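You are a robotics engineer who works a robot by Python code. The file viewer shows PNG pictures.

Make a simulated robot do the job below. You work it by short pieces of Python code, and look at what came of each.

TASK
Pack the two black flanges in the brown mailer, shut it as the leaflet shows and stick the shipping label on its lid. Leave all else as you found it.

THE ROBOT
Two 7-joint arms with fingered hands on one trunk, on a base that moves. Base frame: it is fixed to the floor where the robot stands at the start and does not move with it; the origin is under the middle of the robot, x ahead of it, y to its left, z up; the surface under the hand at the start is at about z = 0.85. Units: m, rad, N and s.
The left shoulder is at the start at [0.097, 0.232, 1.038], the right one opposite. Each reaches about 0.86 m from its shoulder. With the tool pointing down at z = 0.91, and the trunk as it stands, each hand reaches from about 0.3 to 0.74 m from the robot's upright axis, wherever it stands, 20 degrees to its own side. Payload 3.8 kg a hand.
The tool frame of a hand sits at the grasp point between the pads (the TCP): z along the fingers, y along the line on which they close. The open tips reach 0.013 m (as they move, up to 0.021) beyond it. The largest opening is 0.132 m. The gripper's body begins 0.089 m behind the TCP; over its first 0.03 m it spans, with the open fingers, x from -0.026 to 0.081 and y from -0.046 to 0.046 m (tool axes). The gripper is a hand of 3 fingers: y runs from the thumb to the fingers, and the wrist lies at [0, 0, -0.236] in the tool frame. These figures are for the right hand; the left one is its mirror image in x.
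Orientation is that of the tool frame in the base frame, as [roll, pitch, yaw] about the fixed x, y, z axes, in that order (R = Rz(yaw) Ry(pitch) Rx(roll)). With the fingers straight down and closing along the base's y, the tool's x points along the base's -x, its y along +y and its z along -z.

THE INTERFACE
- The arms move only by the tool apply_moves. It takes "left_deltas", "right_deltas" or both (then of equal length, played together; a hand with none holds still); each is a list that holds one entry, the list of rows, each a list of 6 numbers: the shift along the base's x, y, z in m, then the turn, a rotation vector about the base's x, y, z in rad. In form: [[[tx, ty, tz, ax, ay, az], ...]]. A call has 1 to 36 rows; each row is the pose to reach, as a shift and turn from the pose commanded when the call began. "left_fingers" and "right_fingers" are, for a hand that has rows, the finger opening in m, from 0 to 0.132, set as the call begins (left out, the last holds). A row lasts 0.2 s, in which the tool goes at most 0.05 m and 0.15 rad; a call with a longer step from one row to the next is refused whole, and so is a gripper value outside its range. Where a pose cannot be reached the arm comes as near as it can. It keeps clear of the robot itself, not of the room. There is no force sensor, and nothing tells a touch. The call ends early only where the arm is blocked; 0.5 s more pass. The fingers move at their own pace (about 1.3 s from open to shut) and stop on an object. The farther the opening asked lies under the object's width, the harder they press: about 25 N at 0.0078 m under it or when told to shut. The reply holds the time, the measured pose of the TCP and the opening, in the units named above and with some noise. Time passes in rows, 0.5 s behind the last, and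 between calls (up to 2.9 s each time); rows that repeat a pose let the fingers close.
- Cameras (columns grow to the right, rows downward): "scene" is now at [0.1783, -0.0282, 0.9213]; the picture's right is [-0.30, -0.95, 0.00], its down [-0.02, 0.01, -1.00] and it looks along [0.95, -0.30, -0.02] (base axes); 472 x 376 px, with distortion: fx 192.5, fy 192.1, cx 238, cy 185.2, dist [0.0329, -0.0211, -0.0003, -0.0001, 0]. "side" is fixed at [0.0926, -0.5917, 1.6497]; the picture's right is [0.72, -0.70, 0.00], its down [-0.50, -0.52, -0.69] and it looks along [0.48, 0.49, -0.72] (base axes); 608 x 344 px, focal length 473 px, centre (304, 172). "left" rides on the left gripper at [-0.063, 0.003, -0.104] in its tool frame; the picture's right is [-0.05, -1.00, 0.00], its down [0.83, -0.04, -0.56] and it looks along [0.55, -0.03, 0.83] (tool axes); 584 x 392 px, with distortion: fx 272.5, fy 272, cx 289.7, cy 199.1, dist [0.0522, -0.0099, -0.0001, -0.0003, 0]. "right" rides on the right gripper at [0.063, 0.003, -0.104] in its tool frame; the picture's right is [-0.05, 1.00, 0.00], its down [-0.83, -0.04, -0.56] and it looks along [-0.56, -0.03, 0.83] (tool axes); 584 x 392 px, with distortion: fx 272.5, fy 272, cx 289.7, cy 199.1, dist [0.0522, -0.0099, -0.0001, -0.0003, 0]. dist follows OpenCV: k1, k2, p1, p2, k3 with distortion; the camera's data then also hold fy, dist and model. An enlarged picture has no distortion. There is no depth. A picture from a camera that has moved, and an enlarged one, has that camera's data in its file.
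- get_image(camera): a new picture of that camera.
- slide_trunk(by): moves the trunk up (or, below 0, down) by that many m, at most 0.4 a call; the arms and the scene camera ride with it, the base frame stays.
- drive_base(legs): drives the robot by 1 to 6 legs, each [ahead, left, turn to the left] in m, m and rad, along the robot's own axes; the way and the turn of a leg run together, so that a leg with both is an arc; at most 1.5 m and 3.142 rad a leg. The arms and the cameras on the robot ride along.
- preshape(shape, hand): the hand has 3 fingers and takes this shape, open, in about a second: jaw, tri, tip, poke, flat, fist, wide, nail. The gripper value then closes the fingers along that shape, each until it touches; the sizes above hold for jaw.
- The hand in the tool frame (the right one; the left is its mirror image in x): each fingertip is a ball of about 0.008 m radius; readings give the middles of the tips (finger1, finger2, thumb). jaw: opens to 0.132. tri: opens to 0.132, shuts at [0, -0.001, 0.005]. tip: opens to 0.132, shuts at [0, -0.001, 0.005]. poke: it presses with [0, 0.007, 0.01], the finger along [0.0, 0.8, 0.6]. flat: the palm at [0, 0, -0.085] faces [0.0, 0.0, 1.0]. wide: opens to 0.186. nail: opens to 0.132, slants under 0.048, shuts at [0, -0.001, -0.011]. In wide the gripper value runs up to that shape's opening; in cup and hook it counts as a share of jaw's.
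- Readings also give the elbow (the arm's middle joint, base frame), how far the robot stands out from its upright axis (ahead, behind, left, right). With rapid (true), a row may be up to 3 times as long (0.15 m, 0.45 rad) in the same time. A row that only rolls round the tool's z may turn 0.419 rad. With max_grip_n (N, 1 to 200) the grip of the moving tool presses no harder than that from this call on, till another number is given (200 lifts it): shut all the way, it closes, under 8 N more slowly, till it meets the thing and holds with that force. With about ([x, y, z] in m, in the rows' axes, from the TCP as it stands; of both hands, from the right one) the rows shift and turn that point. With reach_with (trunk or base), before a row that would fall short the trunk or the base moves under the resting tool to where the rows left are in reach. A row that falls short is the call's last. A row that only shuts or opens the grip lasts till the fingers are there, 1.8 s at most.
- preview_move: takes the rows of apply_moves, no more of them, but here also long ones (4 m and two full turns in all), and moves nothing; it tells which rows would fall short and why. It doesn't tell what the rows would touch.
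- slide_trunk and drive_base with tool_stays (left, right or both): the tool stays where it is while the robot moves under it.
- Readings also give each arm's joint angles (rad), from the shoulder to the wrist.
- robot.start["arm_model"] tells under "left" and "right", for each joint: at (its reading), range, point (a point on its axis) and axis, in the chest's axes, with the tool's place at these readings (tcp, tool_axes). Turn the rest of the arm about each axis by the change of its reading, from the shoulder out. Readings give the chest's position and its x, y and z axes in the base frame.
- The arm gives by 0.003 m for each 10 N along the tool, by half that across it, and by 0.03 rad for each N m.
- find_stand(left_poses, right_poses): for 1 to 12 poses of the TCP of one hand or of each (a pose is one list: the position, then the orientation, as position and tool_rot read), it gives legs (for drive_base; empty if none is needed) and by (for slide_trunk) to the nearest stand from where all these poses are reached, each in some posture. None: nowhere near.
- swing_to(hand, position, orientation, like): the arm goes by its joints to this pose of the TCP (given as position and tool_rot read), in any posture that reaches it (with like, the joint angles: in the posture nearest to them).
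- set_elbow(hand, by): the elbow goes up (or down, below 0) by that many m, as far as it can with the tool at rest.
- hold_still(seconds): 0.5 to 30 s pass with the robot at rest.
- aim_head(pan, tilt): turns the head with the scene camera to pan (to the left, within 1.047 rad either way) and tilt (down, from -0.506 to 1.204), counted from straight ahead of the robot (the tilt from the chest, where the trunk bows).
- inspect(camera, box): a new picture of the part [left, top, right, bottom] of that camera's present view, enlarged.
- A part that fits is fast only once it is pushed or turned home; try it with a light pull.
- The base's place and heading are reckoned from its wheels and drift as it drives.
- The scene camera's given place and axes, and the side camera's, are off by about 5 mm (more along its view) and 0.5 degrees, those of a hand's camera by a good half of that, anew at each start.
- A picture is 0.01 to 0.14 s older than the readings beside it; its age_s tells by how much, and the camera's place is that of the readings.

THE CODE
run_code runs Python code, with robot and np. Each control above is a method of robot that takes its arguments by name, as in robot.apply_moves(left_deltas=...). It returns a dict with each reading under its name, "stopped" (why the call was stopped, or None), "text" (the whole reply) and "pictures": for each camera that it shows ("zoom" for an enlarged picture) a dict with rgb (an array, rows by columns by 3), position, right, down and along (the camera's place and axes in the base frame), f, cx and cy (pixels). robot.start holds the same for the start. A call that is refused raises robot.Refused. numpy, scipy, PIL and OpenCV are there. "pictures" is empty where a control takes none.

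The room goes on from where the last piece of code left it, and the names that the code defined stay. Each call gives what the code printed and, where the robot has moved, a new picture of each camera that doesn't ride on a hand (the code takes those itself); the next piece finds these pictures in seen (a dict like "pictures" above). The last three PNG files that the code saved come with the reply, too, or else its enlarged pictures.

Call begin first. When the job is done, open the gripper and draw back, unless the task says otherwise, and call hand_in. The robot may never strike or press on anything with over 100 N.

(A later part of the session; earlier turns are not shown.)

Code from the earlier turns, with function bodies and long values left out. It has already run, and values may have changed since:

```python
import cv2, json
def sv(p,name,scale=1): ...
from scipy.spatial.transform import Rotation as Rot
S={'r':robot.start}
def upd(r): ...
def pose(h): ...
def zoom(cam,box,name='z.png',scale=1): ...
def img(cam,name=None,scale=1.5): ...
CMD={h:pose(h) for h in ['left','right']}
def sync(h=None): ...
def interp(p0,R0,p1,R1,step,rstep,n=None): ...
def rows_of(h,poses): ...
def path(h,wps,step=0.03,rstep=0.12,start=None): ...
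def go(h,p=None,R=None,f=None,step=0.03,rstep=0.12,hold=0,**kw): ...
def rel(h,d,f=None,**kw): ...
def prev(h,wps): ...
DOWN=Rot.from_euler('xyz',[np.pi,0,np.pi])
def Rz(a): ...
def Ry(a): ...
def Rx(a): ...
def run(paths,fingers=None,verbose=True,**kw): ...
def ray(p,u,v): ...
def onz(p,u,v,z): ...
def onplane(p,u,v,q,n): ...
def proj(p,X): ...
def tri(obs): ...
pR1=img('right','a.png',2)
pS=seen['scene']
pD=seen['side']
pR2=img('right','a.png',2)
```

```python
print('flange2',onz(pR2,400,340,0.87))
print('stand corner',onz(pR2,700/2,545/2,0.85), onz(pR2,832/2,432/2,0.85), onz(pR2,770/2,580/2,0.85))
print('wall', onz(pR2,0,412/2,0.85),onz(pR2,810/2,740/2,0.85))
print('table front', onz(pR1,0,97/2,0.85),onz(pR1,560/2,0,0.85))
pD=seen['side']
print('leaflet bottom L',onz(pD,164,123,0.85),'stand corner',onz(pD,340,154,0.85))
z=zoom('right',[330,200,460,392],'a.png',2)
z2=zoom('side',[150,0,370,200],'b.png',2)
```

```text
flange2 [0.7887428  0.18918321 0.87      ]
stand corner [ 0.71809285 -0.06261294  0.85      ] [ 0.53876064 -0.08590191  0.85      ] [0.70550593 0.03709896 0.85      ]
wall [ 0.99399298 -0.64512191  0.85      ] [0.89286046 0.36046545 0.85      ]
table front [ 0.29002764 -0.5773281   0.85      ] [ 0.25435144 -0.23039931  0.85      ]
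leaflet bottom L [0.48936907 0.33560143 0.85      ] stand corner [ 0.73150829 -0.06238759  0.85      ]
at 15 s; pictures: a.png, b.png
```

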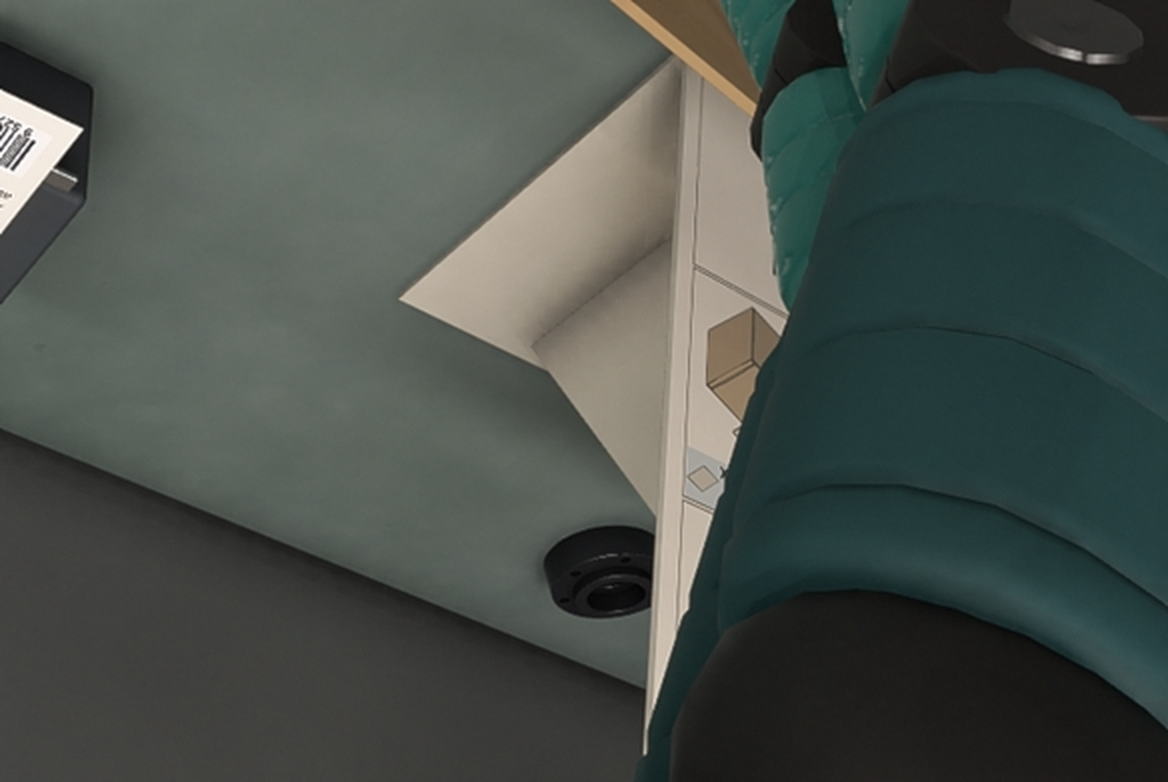

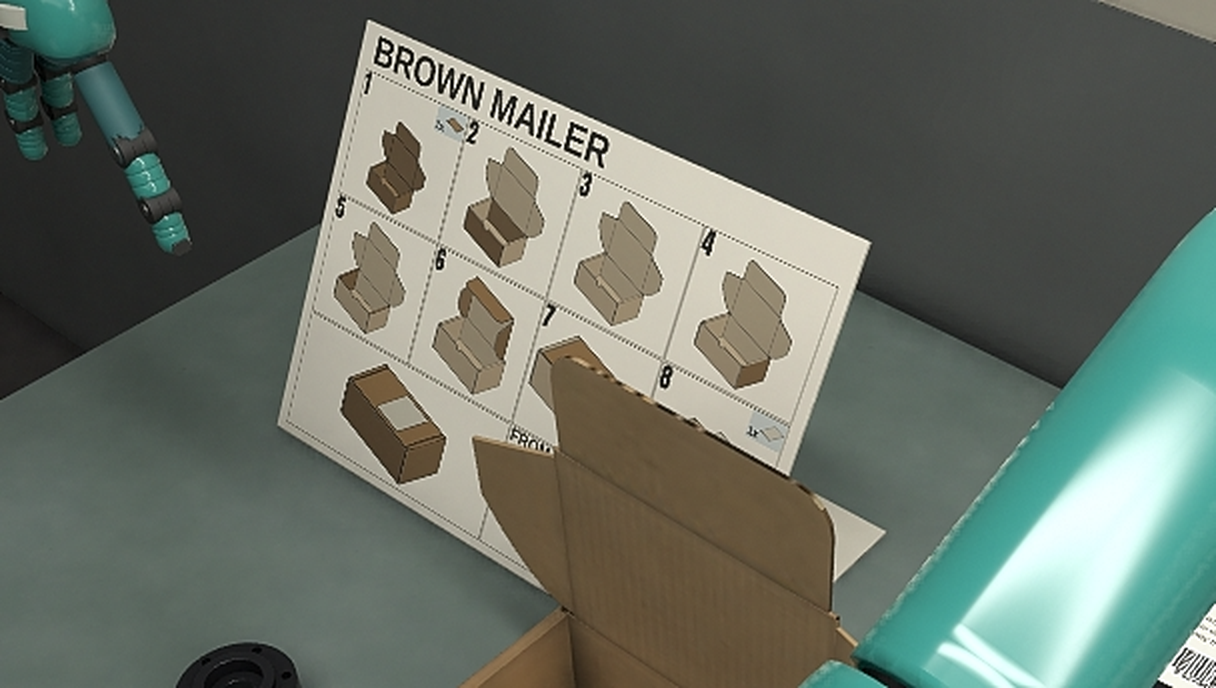

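```python
AM=robot.start['arm_model']
def chest(r=None):
    r=r or S['r']; return np.array(r['chest position']), np.array(r['chest axes']).T
def fk(h,q,ch=None):
    m=AM[h]; c,C=ch or chest()
    R=np.eye(3); t=np.zeros(3); pts=[]; axs=[]
    for i in range(7):
        a=np.array(m['axis'][i]); a=a/np.linalg.norm(a); p=np.array(m['point'][i])
        pts.append(R@p+t); axs.append(R@a)
        Ri=Rot.from_rotvec(a*(q[i]-m['at'][i])).as_matrix()
        t=R@(p-Ri@p)+t; R=R@Ri
    tcp=R@np.array(m['tcp'])+t; T=R@np.array(m['tool_axes']).T
    return C@tcp+c, C@T, np.array(pts)@C.T+c, np.array(axs)@C.T
for h in ['left','right']:
    p,T,pts,axs=fk(h,S['r'][h+'_joint angles']); print(p.round(4),pose(h)[0],(Rot.from_matrix(T)*pose(h)[1].inv()).as_rotvec().round(3)); print(pts.round(3),S['r'][h+'_elbow'])
print('table left edge',onz(pD,22,148,0.85),onz(pD,150+315/5.53,226/5.53*1.0,0.85) if 0 else '')
print(onz(z2,0,400/2,0.85),onz(z2,315/2,226/2,0.85))
print('front edge',onz(pD,100,220,0.85))
r=upd(robot.aim_head(pan=0.35,tilt=0.0)); pS2=img('scene','a.png',2)
print(robot.find_stand(left_poses=[[0.79,0.19,0.865,np.pi,0,np.pi],[0.79,0.19,1.0,np.pi,0,np.pi]])['text'])
print(robot.find_stand(right_poses=[[0.79,0.19,0.865,np.pi,0,np.pi],[0.79,0.19,1.0,np.pi,0,np.pi]])['text'])
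```

```text
[0.3986 0.2926 1.1146] [0.3976 0.2924 1.1137] [-0.002 -0.001  0.   ]
[[0.068 0.174 1.015]
 [0.091 0.231 1.047]
 [0.123 0.311 1.09 ]
 [0.217 0.482 1.207]
 [0.284 0.436 1.264]
 [0.398 0.293 1.351]
 [0.398 0.293 1.296]] [0.2166, 0.4834, 1.2063]
[ 0.5065 -0.4137  1.1421] [ 0.5052 -0.414   1.1425] [-0.001 -0.     0.002]
[[ 0.068 -0.174  1.015]
 [ 0.067 -0.243  1.016]
 [ 0.112 -0.296  1.083]
 [ 0.243 -0.403  1.236]
 [ 0.322 -0.423  1.293]
 [ 0.506 -0.414  1.379]
 [ 0.506 -0.414  1.323]] [0.2428, -0.4058, 1.2346]
table left edge [0.18718943 0.49854551 0.85      ] 
[0.3518539  0.50778269 0.85      ] [0.65727469 0.53838558 0.85      ]
front edge [0.21616379 0.15807002 0.85      ]
legs: [[0.075, 0.075, 0.0], [0.0, 0.0, -1.047]]
by: 0.1
legs: [[0.075, 0.15, 0.0], [0.0, 0.0, 1.047]]
by: 0.1
at 17 s; pictures: scene, side, a.png
```

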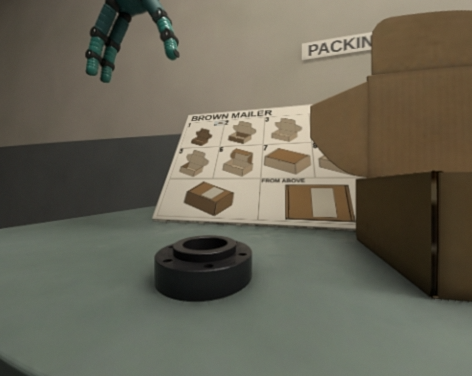

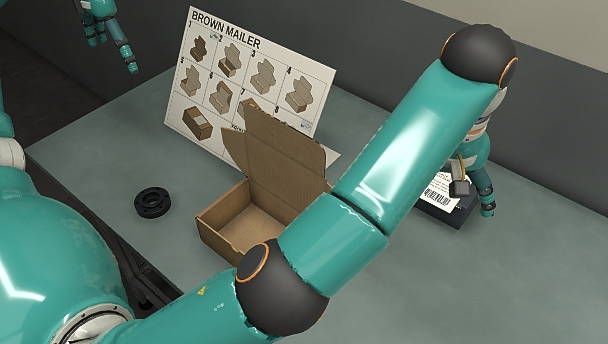

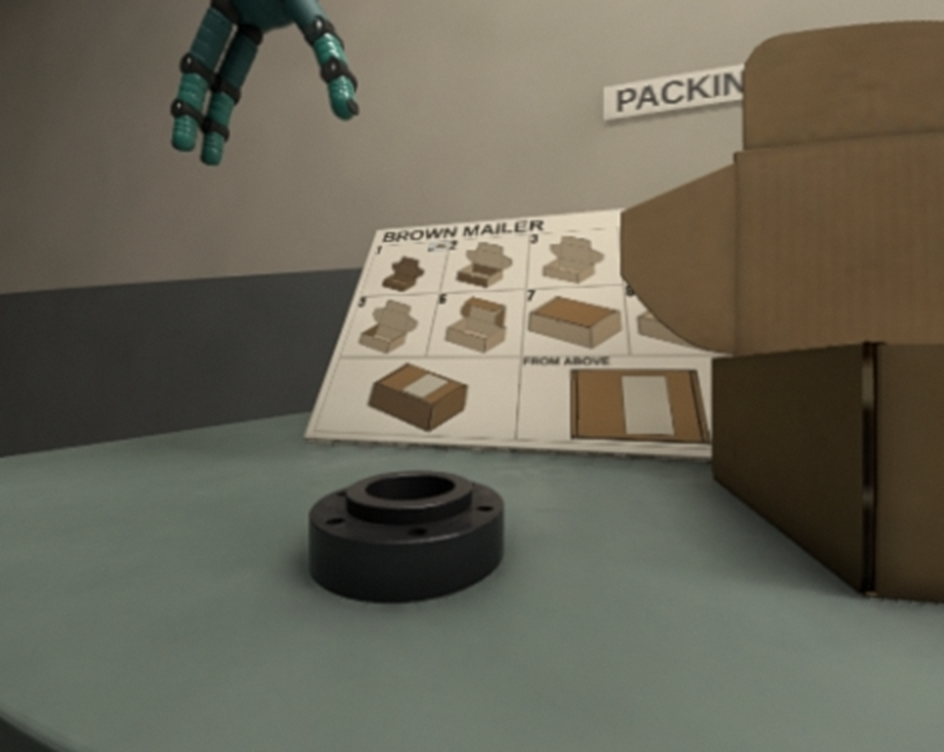

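```python
pD=seen['side']
TL,e=tri([(pS2,376/2,229/2),(z2,368/2,19/2)]); print('TL',TL,e)
BL,e=tri([(pS2,305/2,438/2),(z2,278/2,424/2)]); print('BL',BL,e)
print('TR',onz(z2,871/2,243/2,TL[2]))
zs=zoom('scene',[140,220,270,310],'a.png',2)
zd=zoom('side',[125,180,185,225],'b.png',1.5)
```

```text
TL [0.63365067 0.34684836 1.11827796] [1.4, 1.4]
BL [0.48701807 0.33152044 0.85333677] [0.6, 0.6]
TR [ 0.68460213 -0.07613057  1.11827796]
at 17 s; pictures: a.png, b.png
```

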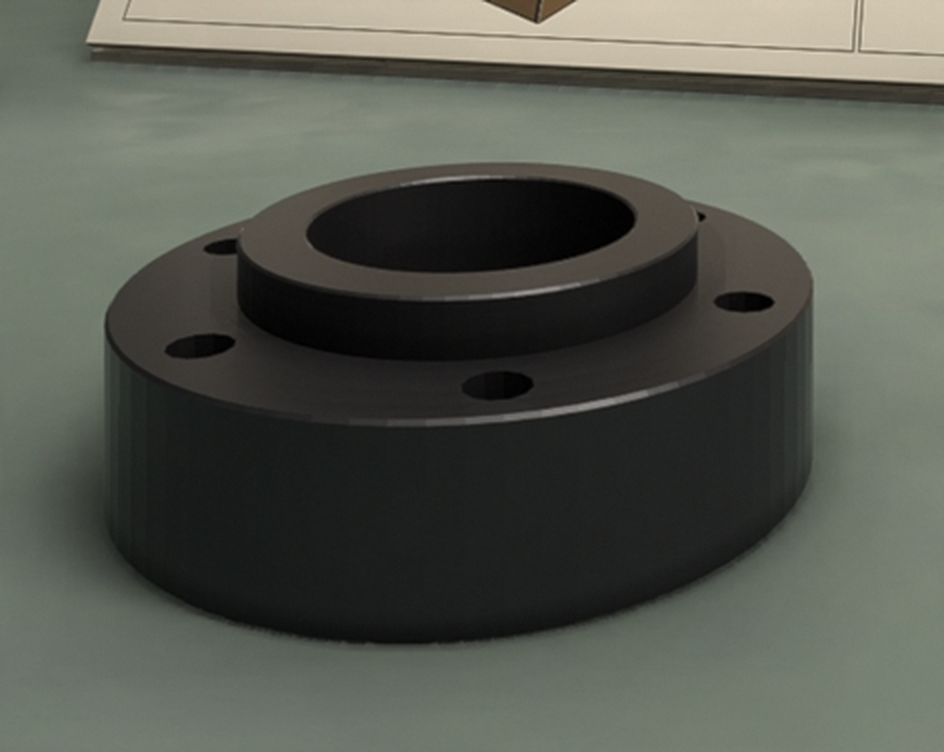

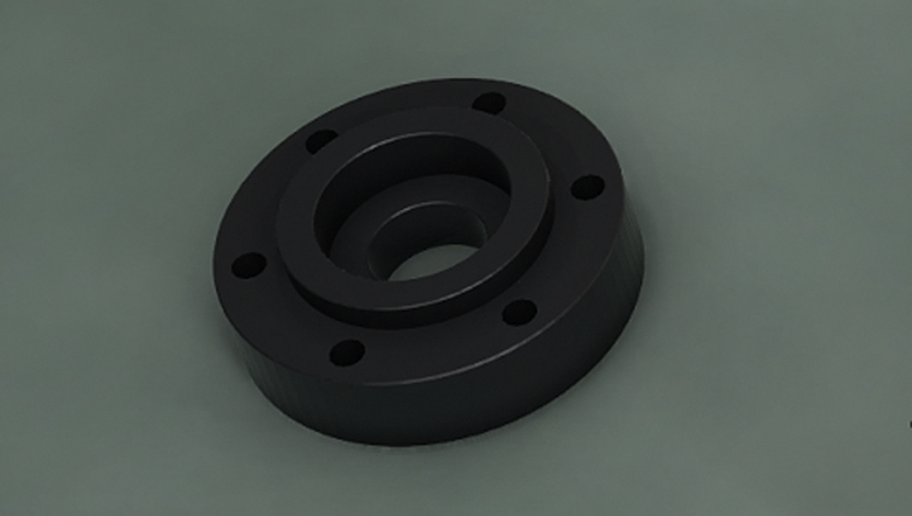

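```python
F1,e=tri([(zs,468/2,224/2),(zd,413/1.5,207/1.5)]); print('hub top centre',F1,e)
print('rim dia side',np.linalg.norm(onz(zd,213/1.5,268/1.5,F1[2]-0.006)-onz(zd,625/1.5,190/1.5,F1[2]-0.006)))
a=onz(zs,430/2,642/2,0.85); print('near bottom',a, np.linalg.norm(a[:2]-F1[:2]))
o,d=ray(zs,440/2,424/2); t=np.linalg.norm(a[:2]-o[:2])/np.linalg.norm(d[:2]); print('rim z',(o+t*d))
r=go('right',[0.40,-0.42,1.12],DOWN)
r=upd(robot.slide_trunk(by=0.1)); print(r['text']); sync()
```

```text
hub top centre [0.32078363 0.11507899 0.8729787 ] [0.5, 0.5]
rim dia side 0.07611963891651453
near bottom [0.2822284  0.09703625 0.85      ] 0.04256813132219585
rim z [0.28267311 0.09630403 0.86882804]
right at [ 0.3984 -0.4221  1.1197] err mm [-1.6 -2.1 -0.3] rot err [-0.003 -0.003  0.006] open 0.1318 q [0.557, 2.243, 0.471, 1.452, -0.932, 2.012, 1.908]
clock: 20.3
left_position: [0.4, 0.2925, 1.2116]
left_tool_rot: [3.139, 0.001, 3.141]
left_opening: 0.132
left_shape: jaw
left_fingertips: [[-0.0121, 0.0736, 0.0046], [0.0132, 0.0742, 0.0059], [0.0001, -0.0745, 0.0035]]
left_joint angles: [2.51, 1.506, -1.442, 1.71, -0.976, 2.007, -0.71]
left_elbow: [0.2107, 0.4749, 1.3077]
right_position: [0.401, -0.4215, 1.2174]
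right_tool_rot: [-3.137, -0.003, -3.14]
right_opening: 0.1318
right_shape: jaw
right_fingertips: [[0.0119, 0.0738, 0.0051], [-0.012, 0.074, 0.0049], [-0.0001, -0.0744, 0.0045]]
right_joint angles: [0.291, 2.519, 0.15, 1.37, -0.66, 1.752, 1.653]
right_elbow: [0.1122, -0.425, 1.3793]
trunk travel left (down, up): [-0.425, 0.057]
robot x, y, heading: [0.0027, 0.0014, -0.003]
stands out: [0.487, 0.28, 0.546, 0.507]
chest position: [0.0238, -0.0007, 1.1274]
chest axes: [[0.9388, 0.0, -0.3445], [0.0, 1.0, 0.0002], [0.3445, -0.0001, 0.9388]]
head pan, tilt: [0.353, 0.002]
at 20 s; pictures: scene, side
```

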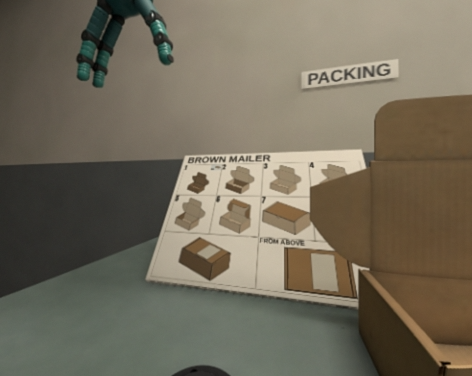

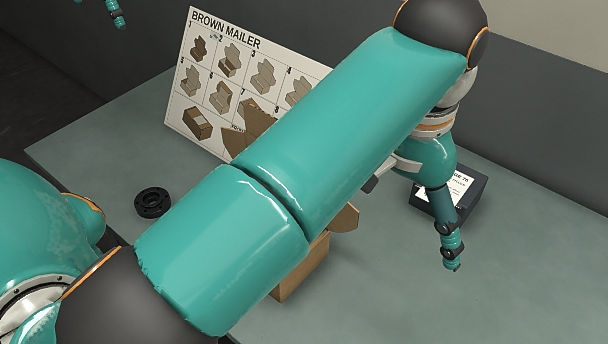

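```python
pL=img('left','a.png',2)
pR=img('right','b.png',2)
r=upd(robot.aim_head(pan=0.0,tilt=1.2)); pS3=img('scene','c.png',2); print(pS3['position'],pS3['along'])
```

```text
[ 1.741e-01 -1.000e-04  9.469e-01] [ 5.391e-01 -4.000e-04 -8.422e-01]
at 22 s; pictures: scene, side, a.png, b.png, c.png
```

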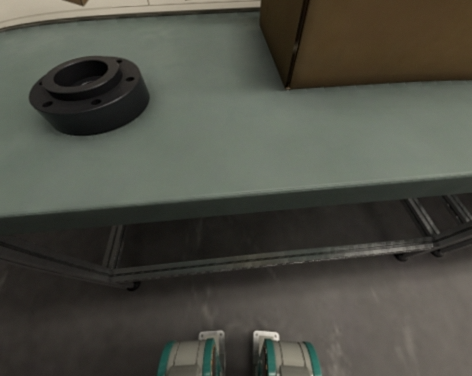

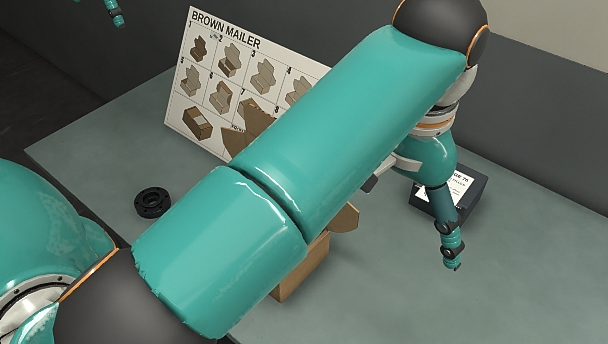

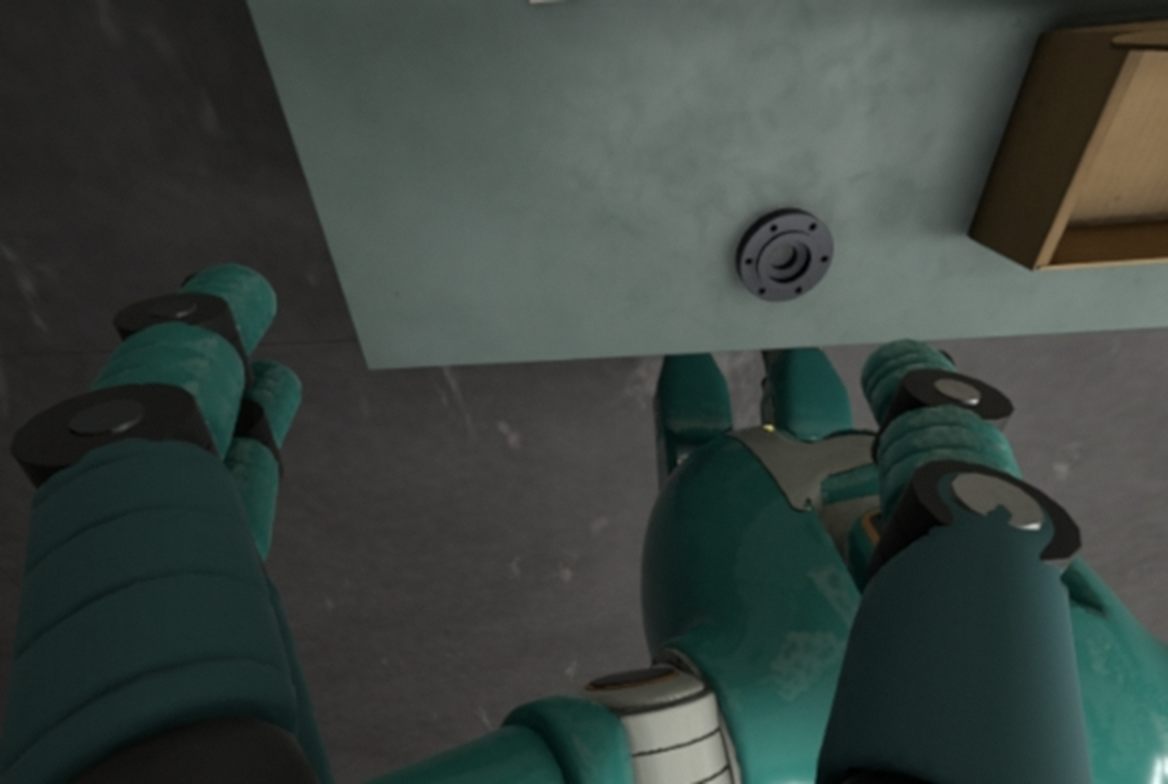

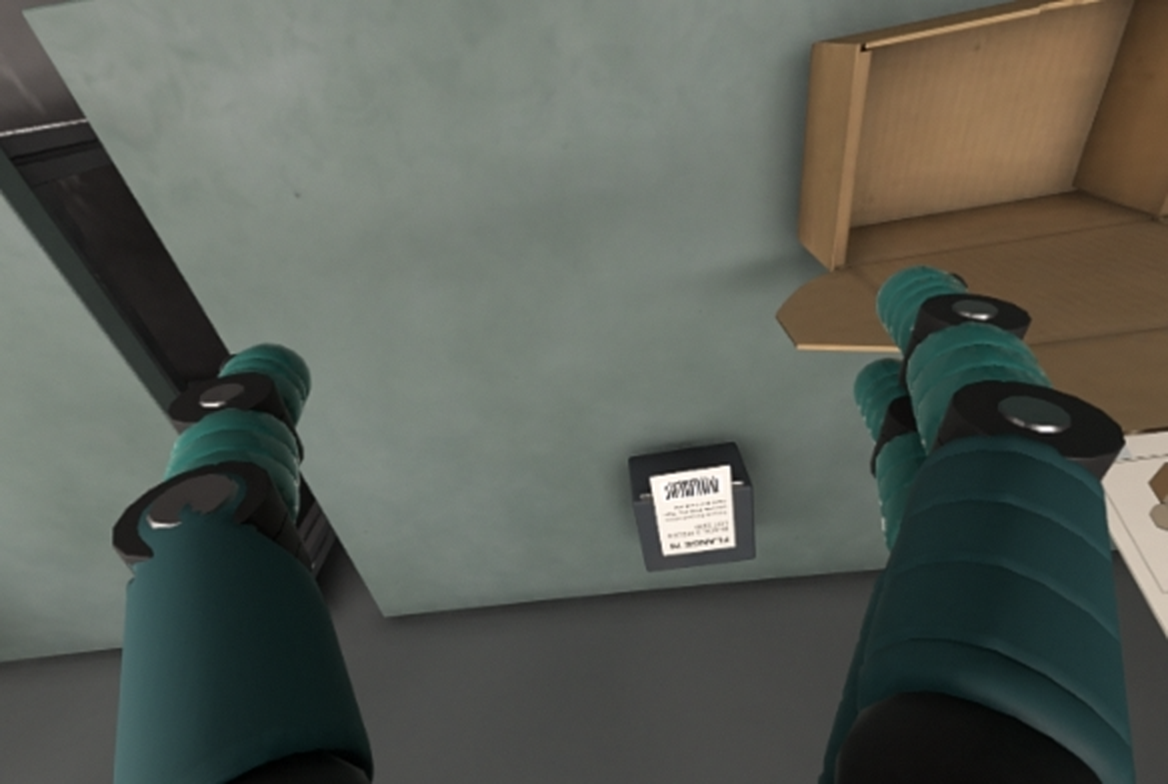

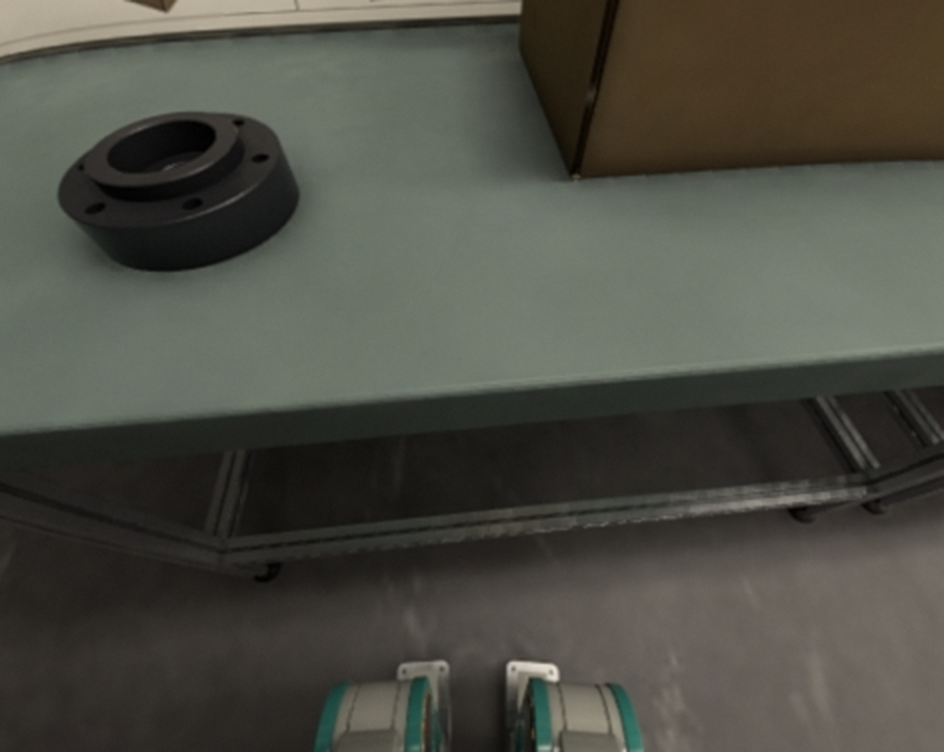

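```python
r=upd(robot.aim_head(pan=-0.9,tilt=-0.3))
r=go('right',[0.40,-0.40,1.03],Rz(-50)*DOWN,f=0.08)
print(r['right_fingertips'])
p=img('scene','a.png',2)
uv=proj(p,pose('right')[0]+[0,0,0.1])[0]; print(uv)
zh=zoom('scene',[uv[0]-90,max(0,uv[1]-90),uv[0]+90,uv[1]+80],'b.png',2)
```

```text
right at [ 0.3981 -0.3992  1.0314] err mm [-1.9  0.8  1.4] rot err [ 0.002 -0.003 -0.001] open 0.0805 q [0.265, 2.339, 0.01, 1.89, -0.867, 1.269, 2.772]
[[0.0124, 0.0487, 0.0051], [-0.012, 0.048, 0.0049], [-0.0006, -0.0487, 0.0042]]
[270.08382015 140.51440204]
at 26 s; pictures: scene, side, a.png, b.png
```

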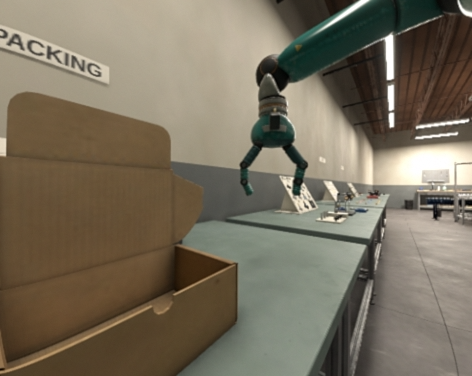

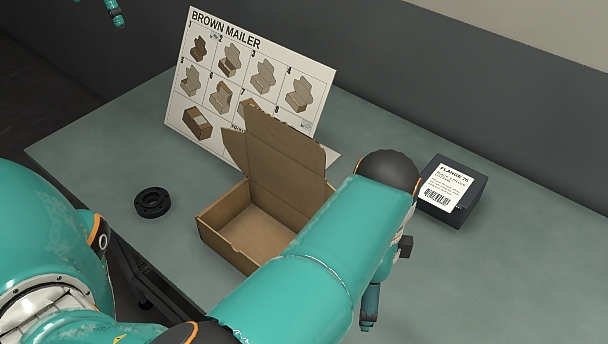

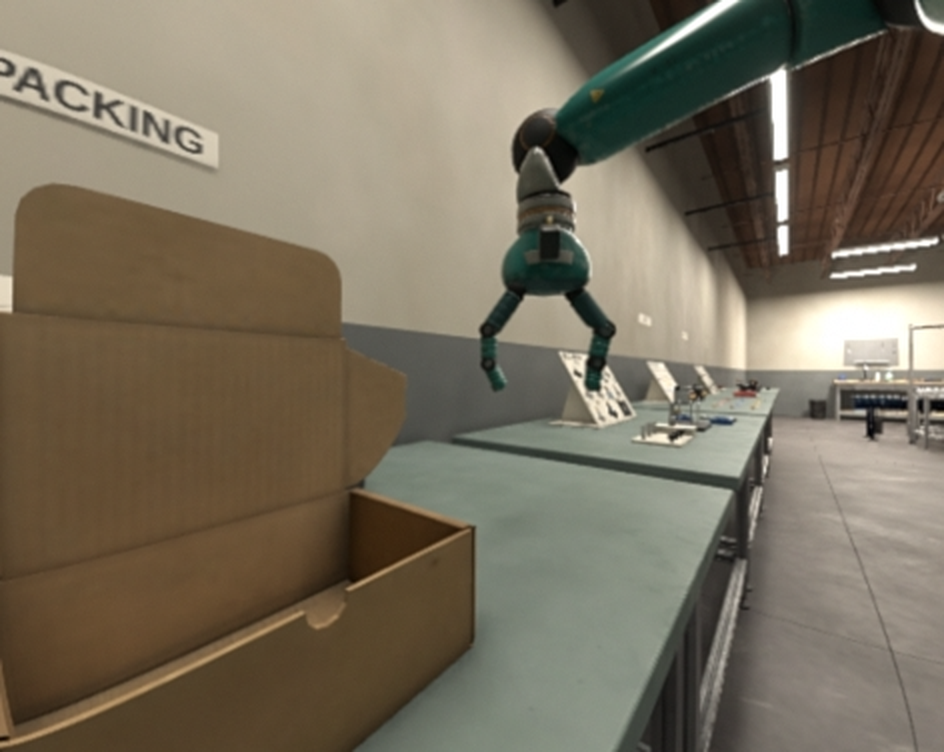

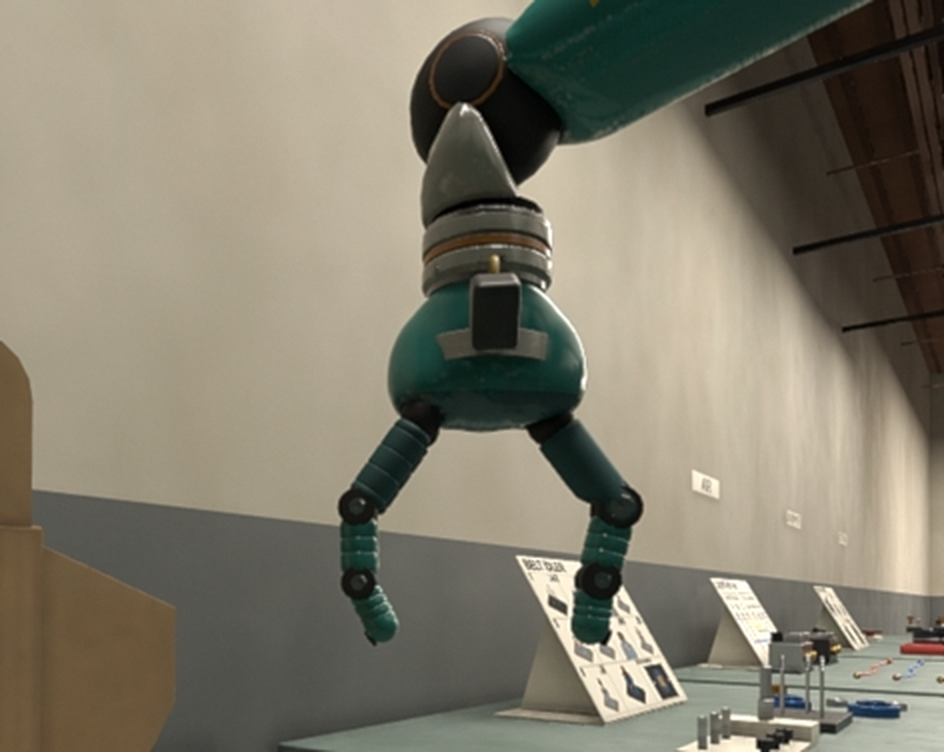

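```python
r=upd(robot.aim_head(pan=0.2,tilt=0.3))
BY=6.4
BO=np.array([0.481,-0.131,0.931])
def B(x,y,z): return BO+Rz(BY).apply([x,y,z])
def Binv(p): return Rz(-BY).apply(np.array(p)-BO)
Y=lambda a: Rz(a)*DOWN
print(B(-0.067,-0.025,0))
prev('left',[([0.36,0.2,1.1],Y(70)),([0.321,0.115,1.0],Y(146)),([0.321,0.115,0.86],None),([0.321,0.115,1.0],None),(B(-0.067,-0.025,0.07),None),(B(-0.067,-0.025,-0.067),None)])
prev('right',[([0.30,-0.3,1.05],Y(0)),([0.321,0.115,1.0],Y(46)),([0.321,0.115,0.86],None),([0.321,0.115,1.0],None),(B(-0.067,-0.025,0.07),None),(B(-0.067,-0.025,-0.067),None)])
```

```text
[ 0.41720427 -0.16331262  0.931     ]
every row is in reach
left fingertips at the last pose, as now bent (base frame): [[0.365, -0.218, 0.86], [0.385, -0.232, 0.86], [0.458, -0.101, 0.862]]
right hand would fall short: row 2, 3, 4, 5, 6 (row 2: joint 2 at its end (1 is at the shoulder); short by 0.233 m and 0.454 rad; another posture of the arm reaches the last pose; with reach_with the robot looks for a place from which the rows are in reach)
right fingertips at the last pose, as now bent (base frame): [[0.373, -0.139, 0.861], [0.39, -0.121, 0.861], [0.452, -0.197, 0.861]]
at 27 s; pictures: scene, side
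```

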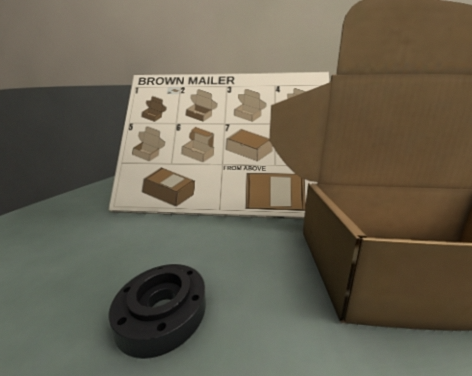

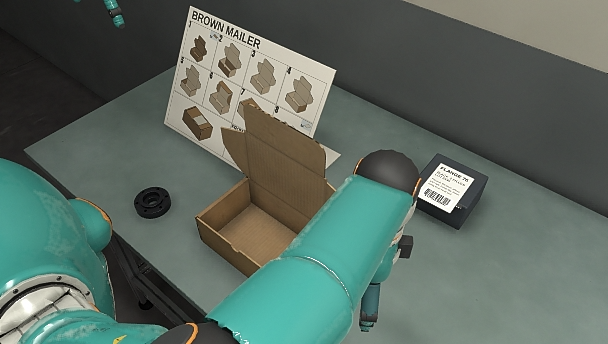

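```python
r=run({'left':path('left',[([0.34,0.2,1.1],Y(70)),([0.321,0.115,1.0],Y(146)),([0.321,0.115,0.93],None)])},{'left':0.11})
pL=img('left','a.png',2)
pS=img('scene','b.png',2)
print(proj(pL,[0.321,0.115,0.873])*2)
```

```text
left at [0.3211 0.113  0.9306] err mm [ 0.1 -2.   0.6] rot err [ 0.009 -0.001  0.005] open 0.1103 q [2.424, 1.07, -1.925, 2.4, -1.323, 1.044, 2.62]
[[582.18652691 279.45938894]]
at 33 s; pictures: scene, side, a.png, b.png
```

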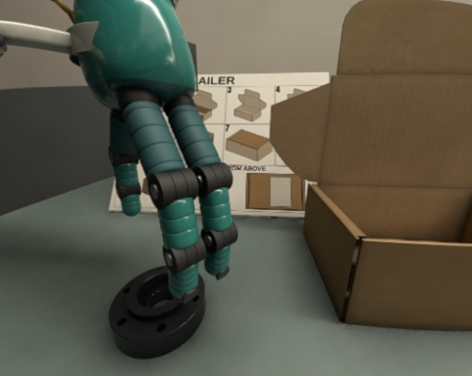

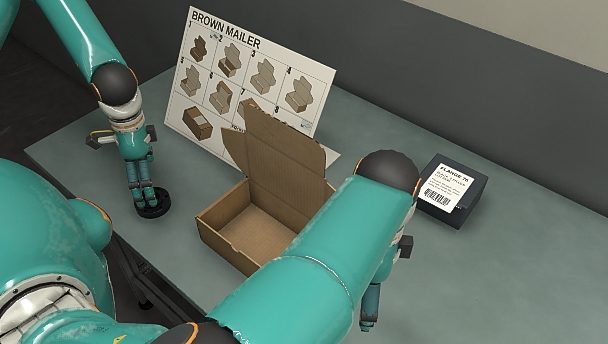

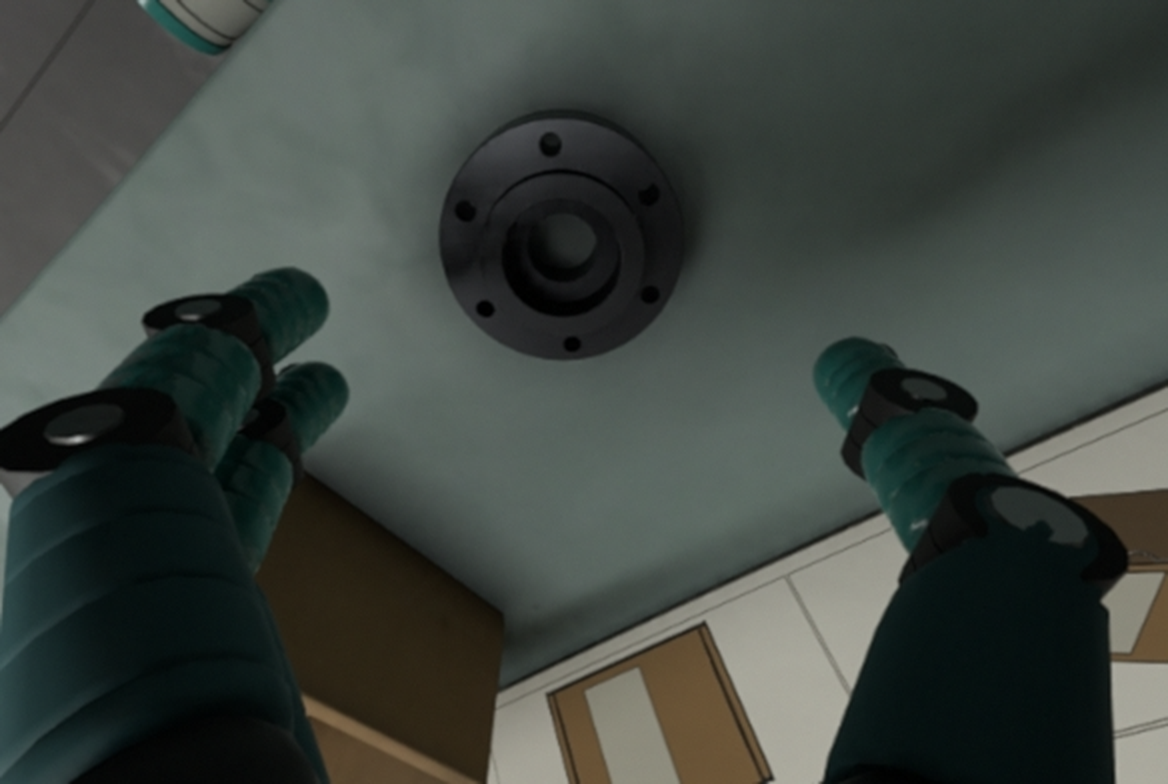

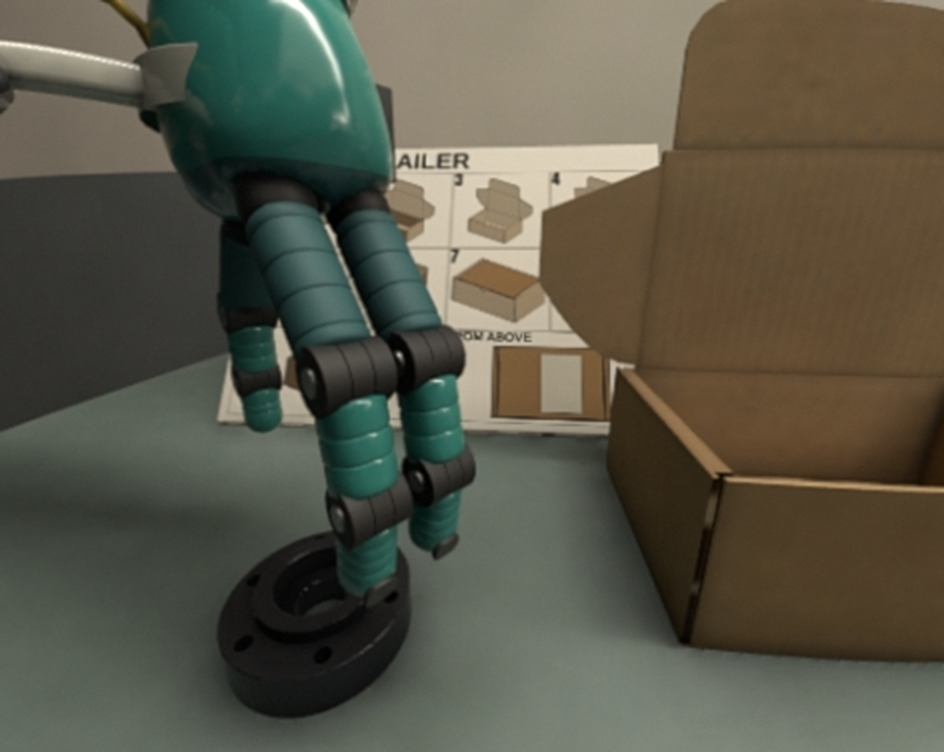

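```python
from scipy.optimize import least_squares
rim=[(440,240),(563,360),(686,243),(560,118),(470,158),(478,325),(650,325),(655,158)]
def fitcirc(p,pts,z,s=2):
    P=np.array([onz(p,u/s,v/s,z)[:2] for u,v in pts])
    f=lambda x: np.linalg.norm(P-x[:2],axis=1)-x[2]
    o=least_squares(f,[*P.mean(0),0.038]); return o.x.round(4),np.abs(o.fun).max().round(4)
for z in [0.865,0.87,0.875]: print(z,fitcirc(pL,rim,z), fitcirc(pL,[(550,144),(648,194),(650,295),(572,344),(485,308),(465,211)],z))
print(tri([(pL,281,123),(zs,468/2,224/2),(zd,413/1.5,207/1.5)]))
print(tri([(pL,281,123),(zs,468/2,224/2)]))
print(tri([(pL,281,123),(pS,309/2,581/2)]))
```

```text
0.865 (array([0.3137, 0.1127, 0.0382]), np.float64(0.0003)) (array([0.3135, 0.1121, 0.0317]), np.float64(0.0001))
0.87 (array([0.3122, 0.1136, 0.0371]), np.float64(0.0003)) (array([0.3121, 0.1131, 0.0308]), np.float64(0.0001))
0.875 (array([0.3108, 0.1146, 0.0359]), np.float64(0.0003)) (array([0.3107, 0.1141, 0.0298]), np.float64(0.0001))
(array([0.31513206, 0.11348548, 0.87393003]), [6.4, 1.5, 5.3])
(array([0.3103165 , 0.11294526, 0.87534218]), [3.2, 3.2])
(array([0.30966467, 0.11471829, 0.8760207 ]), [1.7, 1.7])
at 33 s; pictures: none, as the robot has not moved
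```

```python
r=run({'left':path('left',[([0.313,0.114,0.91],None),([0.313,0.114,0.8645],None)],step=0.012)},{'left':0.105})
pL=img('left','a.png',1.5)
r=go('left',f=0.066,hold=4); print(r['left_fingertips'])
r=rel('left',[0,0,0.03],step=0.008); print(r['left_fingertips'])
pL=img('left','b.png',1.5)
```

```text
left at [0.3126 0.1138 0.8663] err mm [-0.4 -0.2  1.8] rot err [ 0.009 -0.001  0.003] open 0.103 q [2.314, 0.96, -2.03, 2.416, -1.569, 0.934, 2.786]
left at [0.3126 0.1139 0.8665] err mm [-0.4 -0.1  2. ] rot err [ 0.008 -0.003  0.003] open 0.069 q [2.314, 0.96, -2.028, 2.416, -1.569, 0.934, 2.784]
[[-0.0125, 0.0401, 0.0048], [0.0118, 0.0398, 0.005], [0.0003, -0.0461, 0.0033]]
left at [0.3107 0.1128 0.8951] err mm [-2.3 -1.2  0.6] rot err [ 0.008 -0.003  0.003] open 0.0683 q [2.374, 1.011, -1.983, 2.429, -1.459, 0.976, 2.724]
[[-0.0125, 0.0401, 0.0048], [0.0118, 0.0398, 0.005], [0.0003, -0.0461, 0.0033]]
at 38 s; pictures: scene, side, a.png, b.png
```

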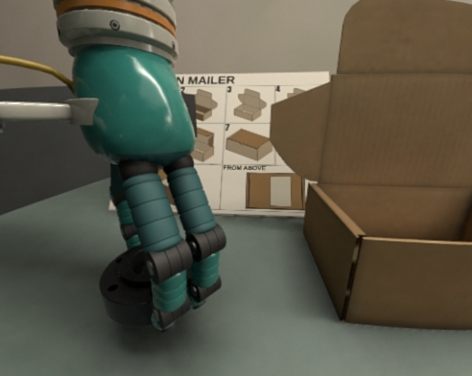

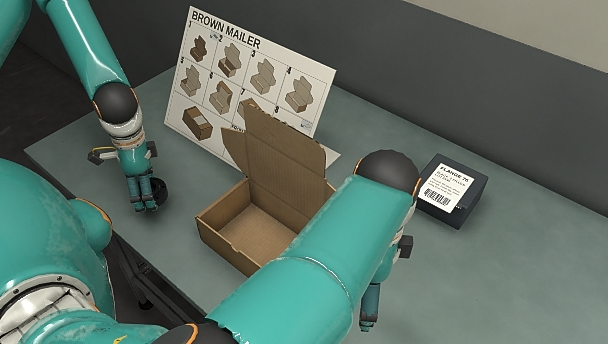

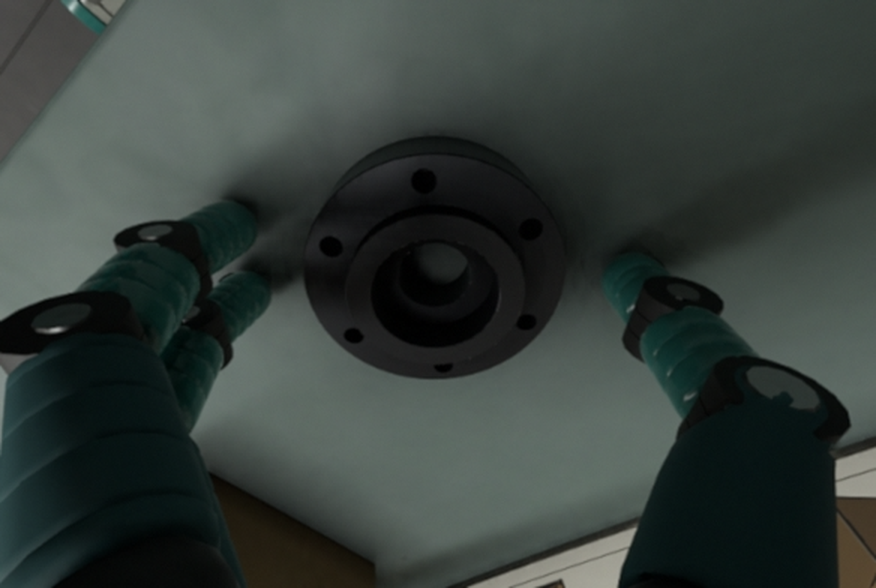

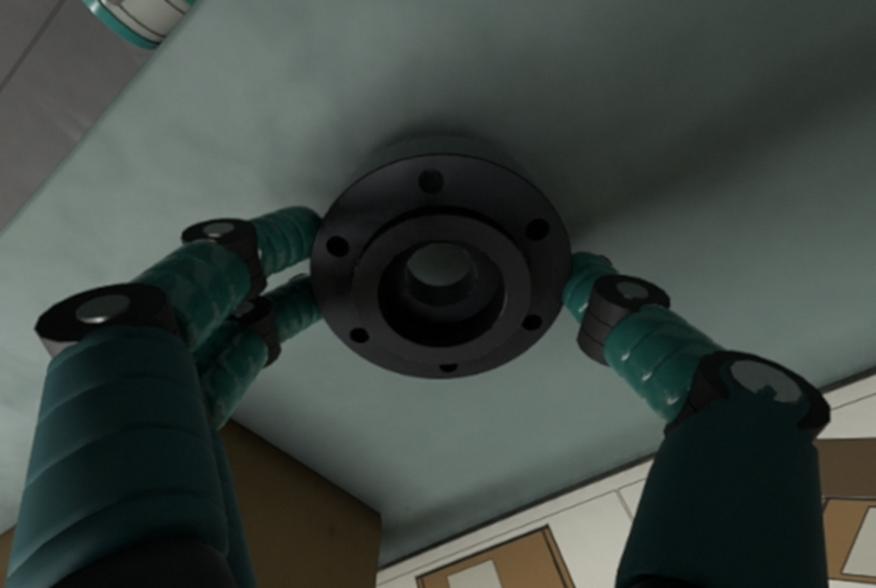

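```python
r=run({'left':path('left',[([0.315,0.113,0.98],None),(B(-0.085,0.06,0.05),None),(B(-0.075,-0.015,0.05),None)],step=0.025)},{'left':0.062})
pL1=img('left','a.png',2)
r=upd(robot.aim_head(pan=-0.4,tilt=0.2))
pS=img('scene','b.png',2)
```

```text
left at [ 0.4051 -0.1556  0.9829] err mm [-3.  -1.3  1.9] rot err [ 0.009 -0.001  0.005] open 0.0673 q [2.454, 0.284, -1.712, 1.354, -0.967, 1.285, 2.402]
at 43 s; pictures: scene, side, a.png, b.png
```

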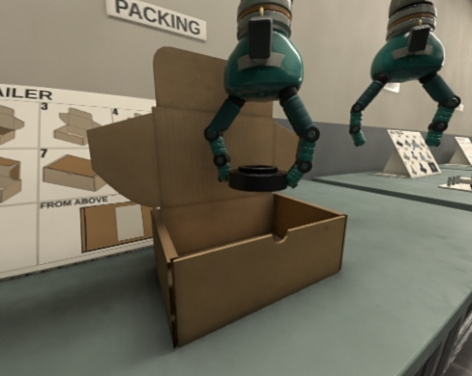

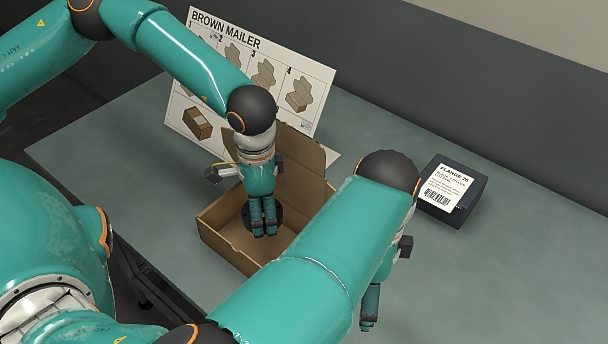

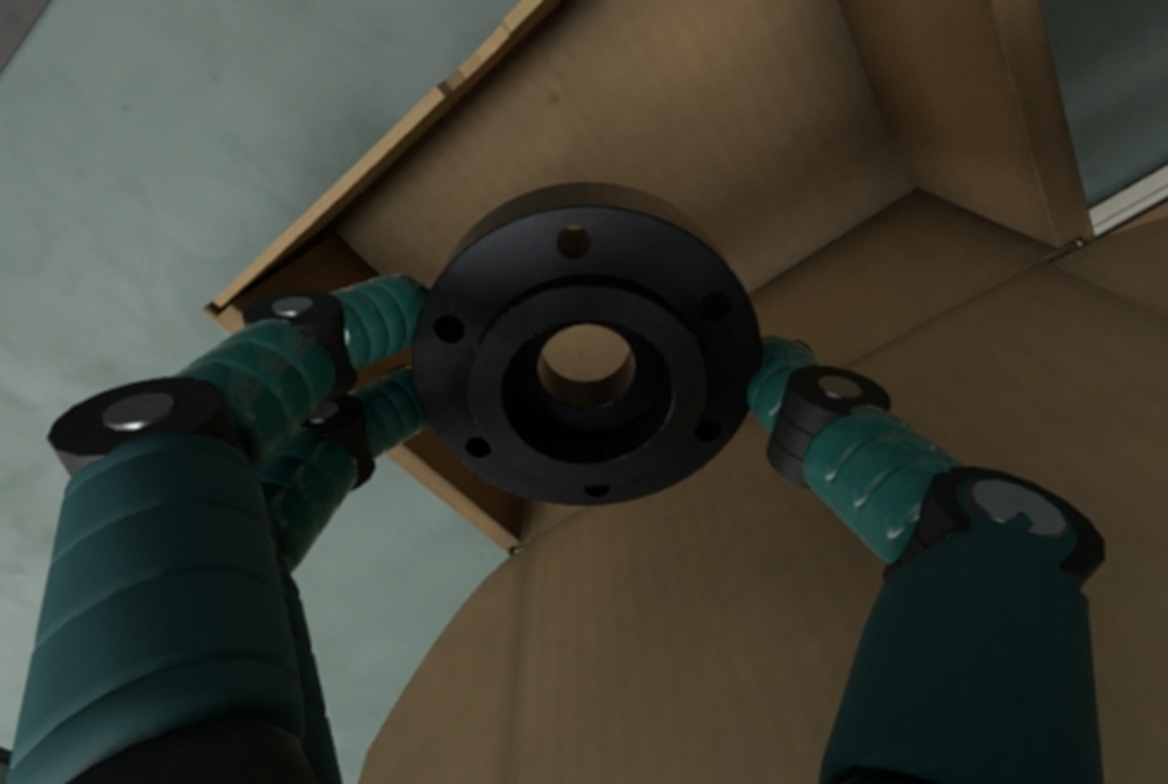

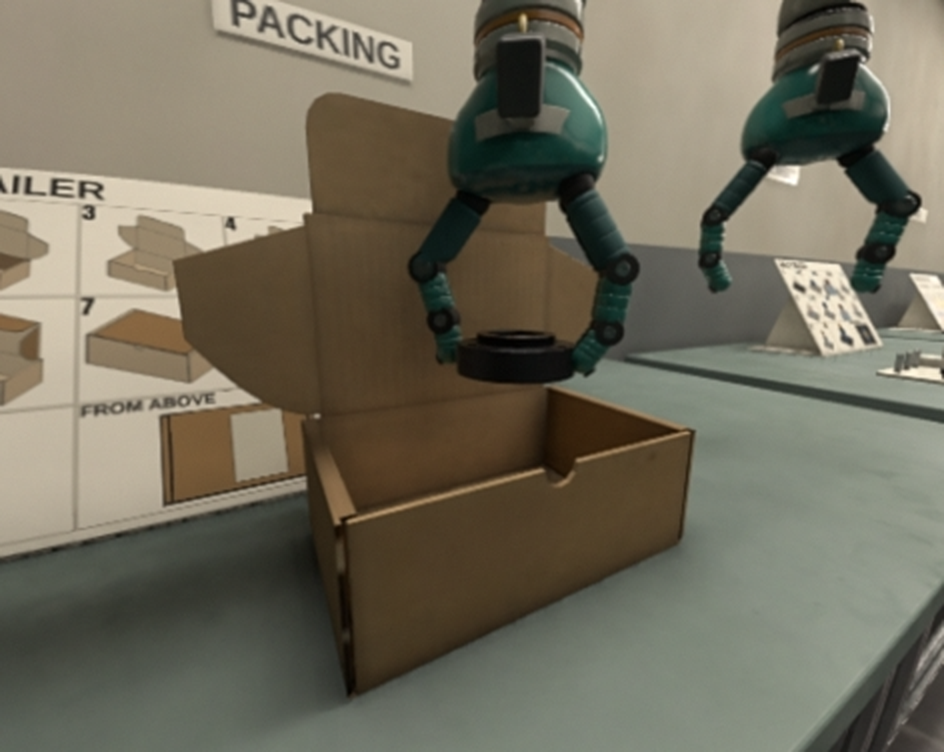

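```python
for n,(u,v,z) in dict(FRo=(204,309,0.929),front_in=(560,0,0.929),front_in2=(222,306,0.929),BRo=(510,550,0.929),BRi=(522,540,0.929),BLi=(1057,247,0.929),BLo=(1093,237,0.929),floorBL=(917,187,0.852),floorFR=(335,233,0.852),Li=(990,0,0.929)).items(): print(n,Binv(onz(pL1,u/2,v/2,z)).round(4))
for n,ob in dict(FRo=[(pL1,102,154.5),(pR1,262,112)],BRo=[(pL1,255,275),(pR1,284,208.5)],floorBL=[(pL1,917/2,187/2),(pR1,415,162.5)]).items():
    X,e=tri(ob); print(n,X,Binv(X).round(4),e)
```

```text
FRo [-0.1372 -0.1121 -0.002 ]
front_in [-0.1317  0.0222 -0.002 ]
front_in2 [-0.1346 -0.107  -0.002 ]
BRo [ 0.0026 -0.1113 -0.002 ]
BRi [ 0.0011 -0.1033 -0.002 ]
BLi [ 0.0009  0.0995 -0.002 ]
BLo [ 0.0039  0.1078 -0.002 ]
floorBL [ 0.0015  0.0995 -0.079 ]
floorFR [-0.1303 -0.1027 -0.079 ]
Li [-0.0711  0.0997 -0.002 ]
FRo [ 0.35655757 -0.25610911  0.930445  ] [-0.1376 -0.1105 -0.0006] [0.7, 0.7]
BRo [ 0.49294386 -0.23948917  0.93120614] [-0.0002 -0.1091  0.0002] [0.8, 0.8]
floorBL [ 0.48003306 -0.02483294  0.83368172] [ 0.0109  0.1056 -0.0973] [0.5, 0.5]
at 43 s; pictures: none, as the robot has not moved
```

```python
def fix(h,p,n=1,**kw):
    for i in range(n):
        e=np.array(p)-pose(h)[0]
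        if np.linalg.norm(e)<0.0008: break
        r=go(h,CMD[h][0]+np.clip(e,-0.008,0.008),**kw)
    return S['r']
t=B(-0.0645,-0.027,0.02)
r=go('left',t,step=0.015); fix('left',t)
r=rel('left',[0,0,-0.045],step=0.012)
pS=img('scene','b.png',2)
print(Binv(pose('left')[0]))
pL=img('left','a.png',2)
```

```text
left at [ 0.42   -0.1641  0.9535] err mm [0.1 0.9 2.5] rot err [ 0.009 -0.001  0.003] open 0.0673 q [2.402, 0.223, -1.74, 1.278, -0.995, 1.26, 2.374]
left at [ 0.4181 -0.1659  0.9514] err mm [-1.7  0.   2.9] rot err [ 0.008 -0.003  0.003] open 0.0673 q [2.4, 0.218, -1.74, 1.274, -0.997, 1.257, 2.375]
left at [ 0.4191 -0.1663  0.9046] err mm [-0.7 -0.4  1.1] rot err [ 0.009 -0.001  0.003] open 0.0673 q [2.337, 0.182, -1.787, 1.279, -1.042, 1.183, 2.395]
[-0.06544909 -0.02818008 -0.0264    ]
at 46 s; pictures: scene, side, b.png, a.png
```

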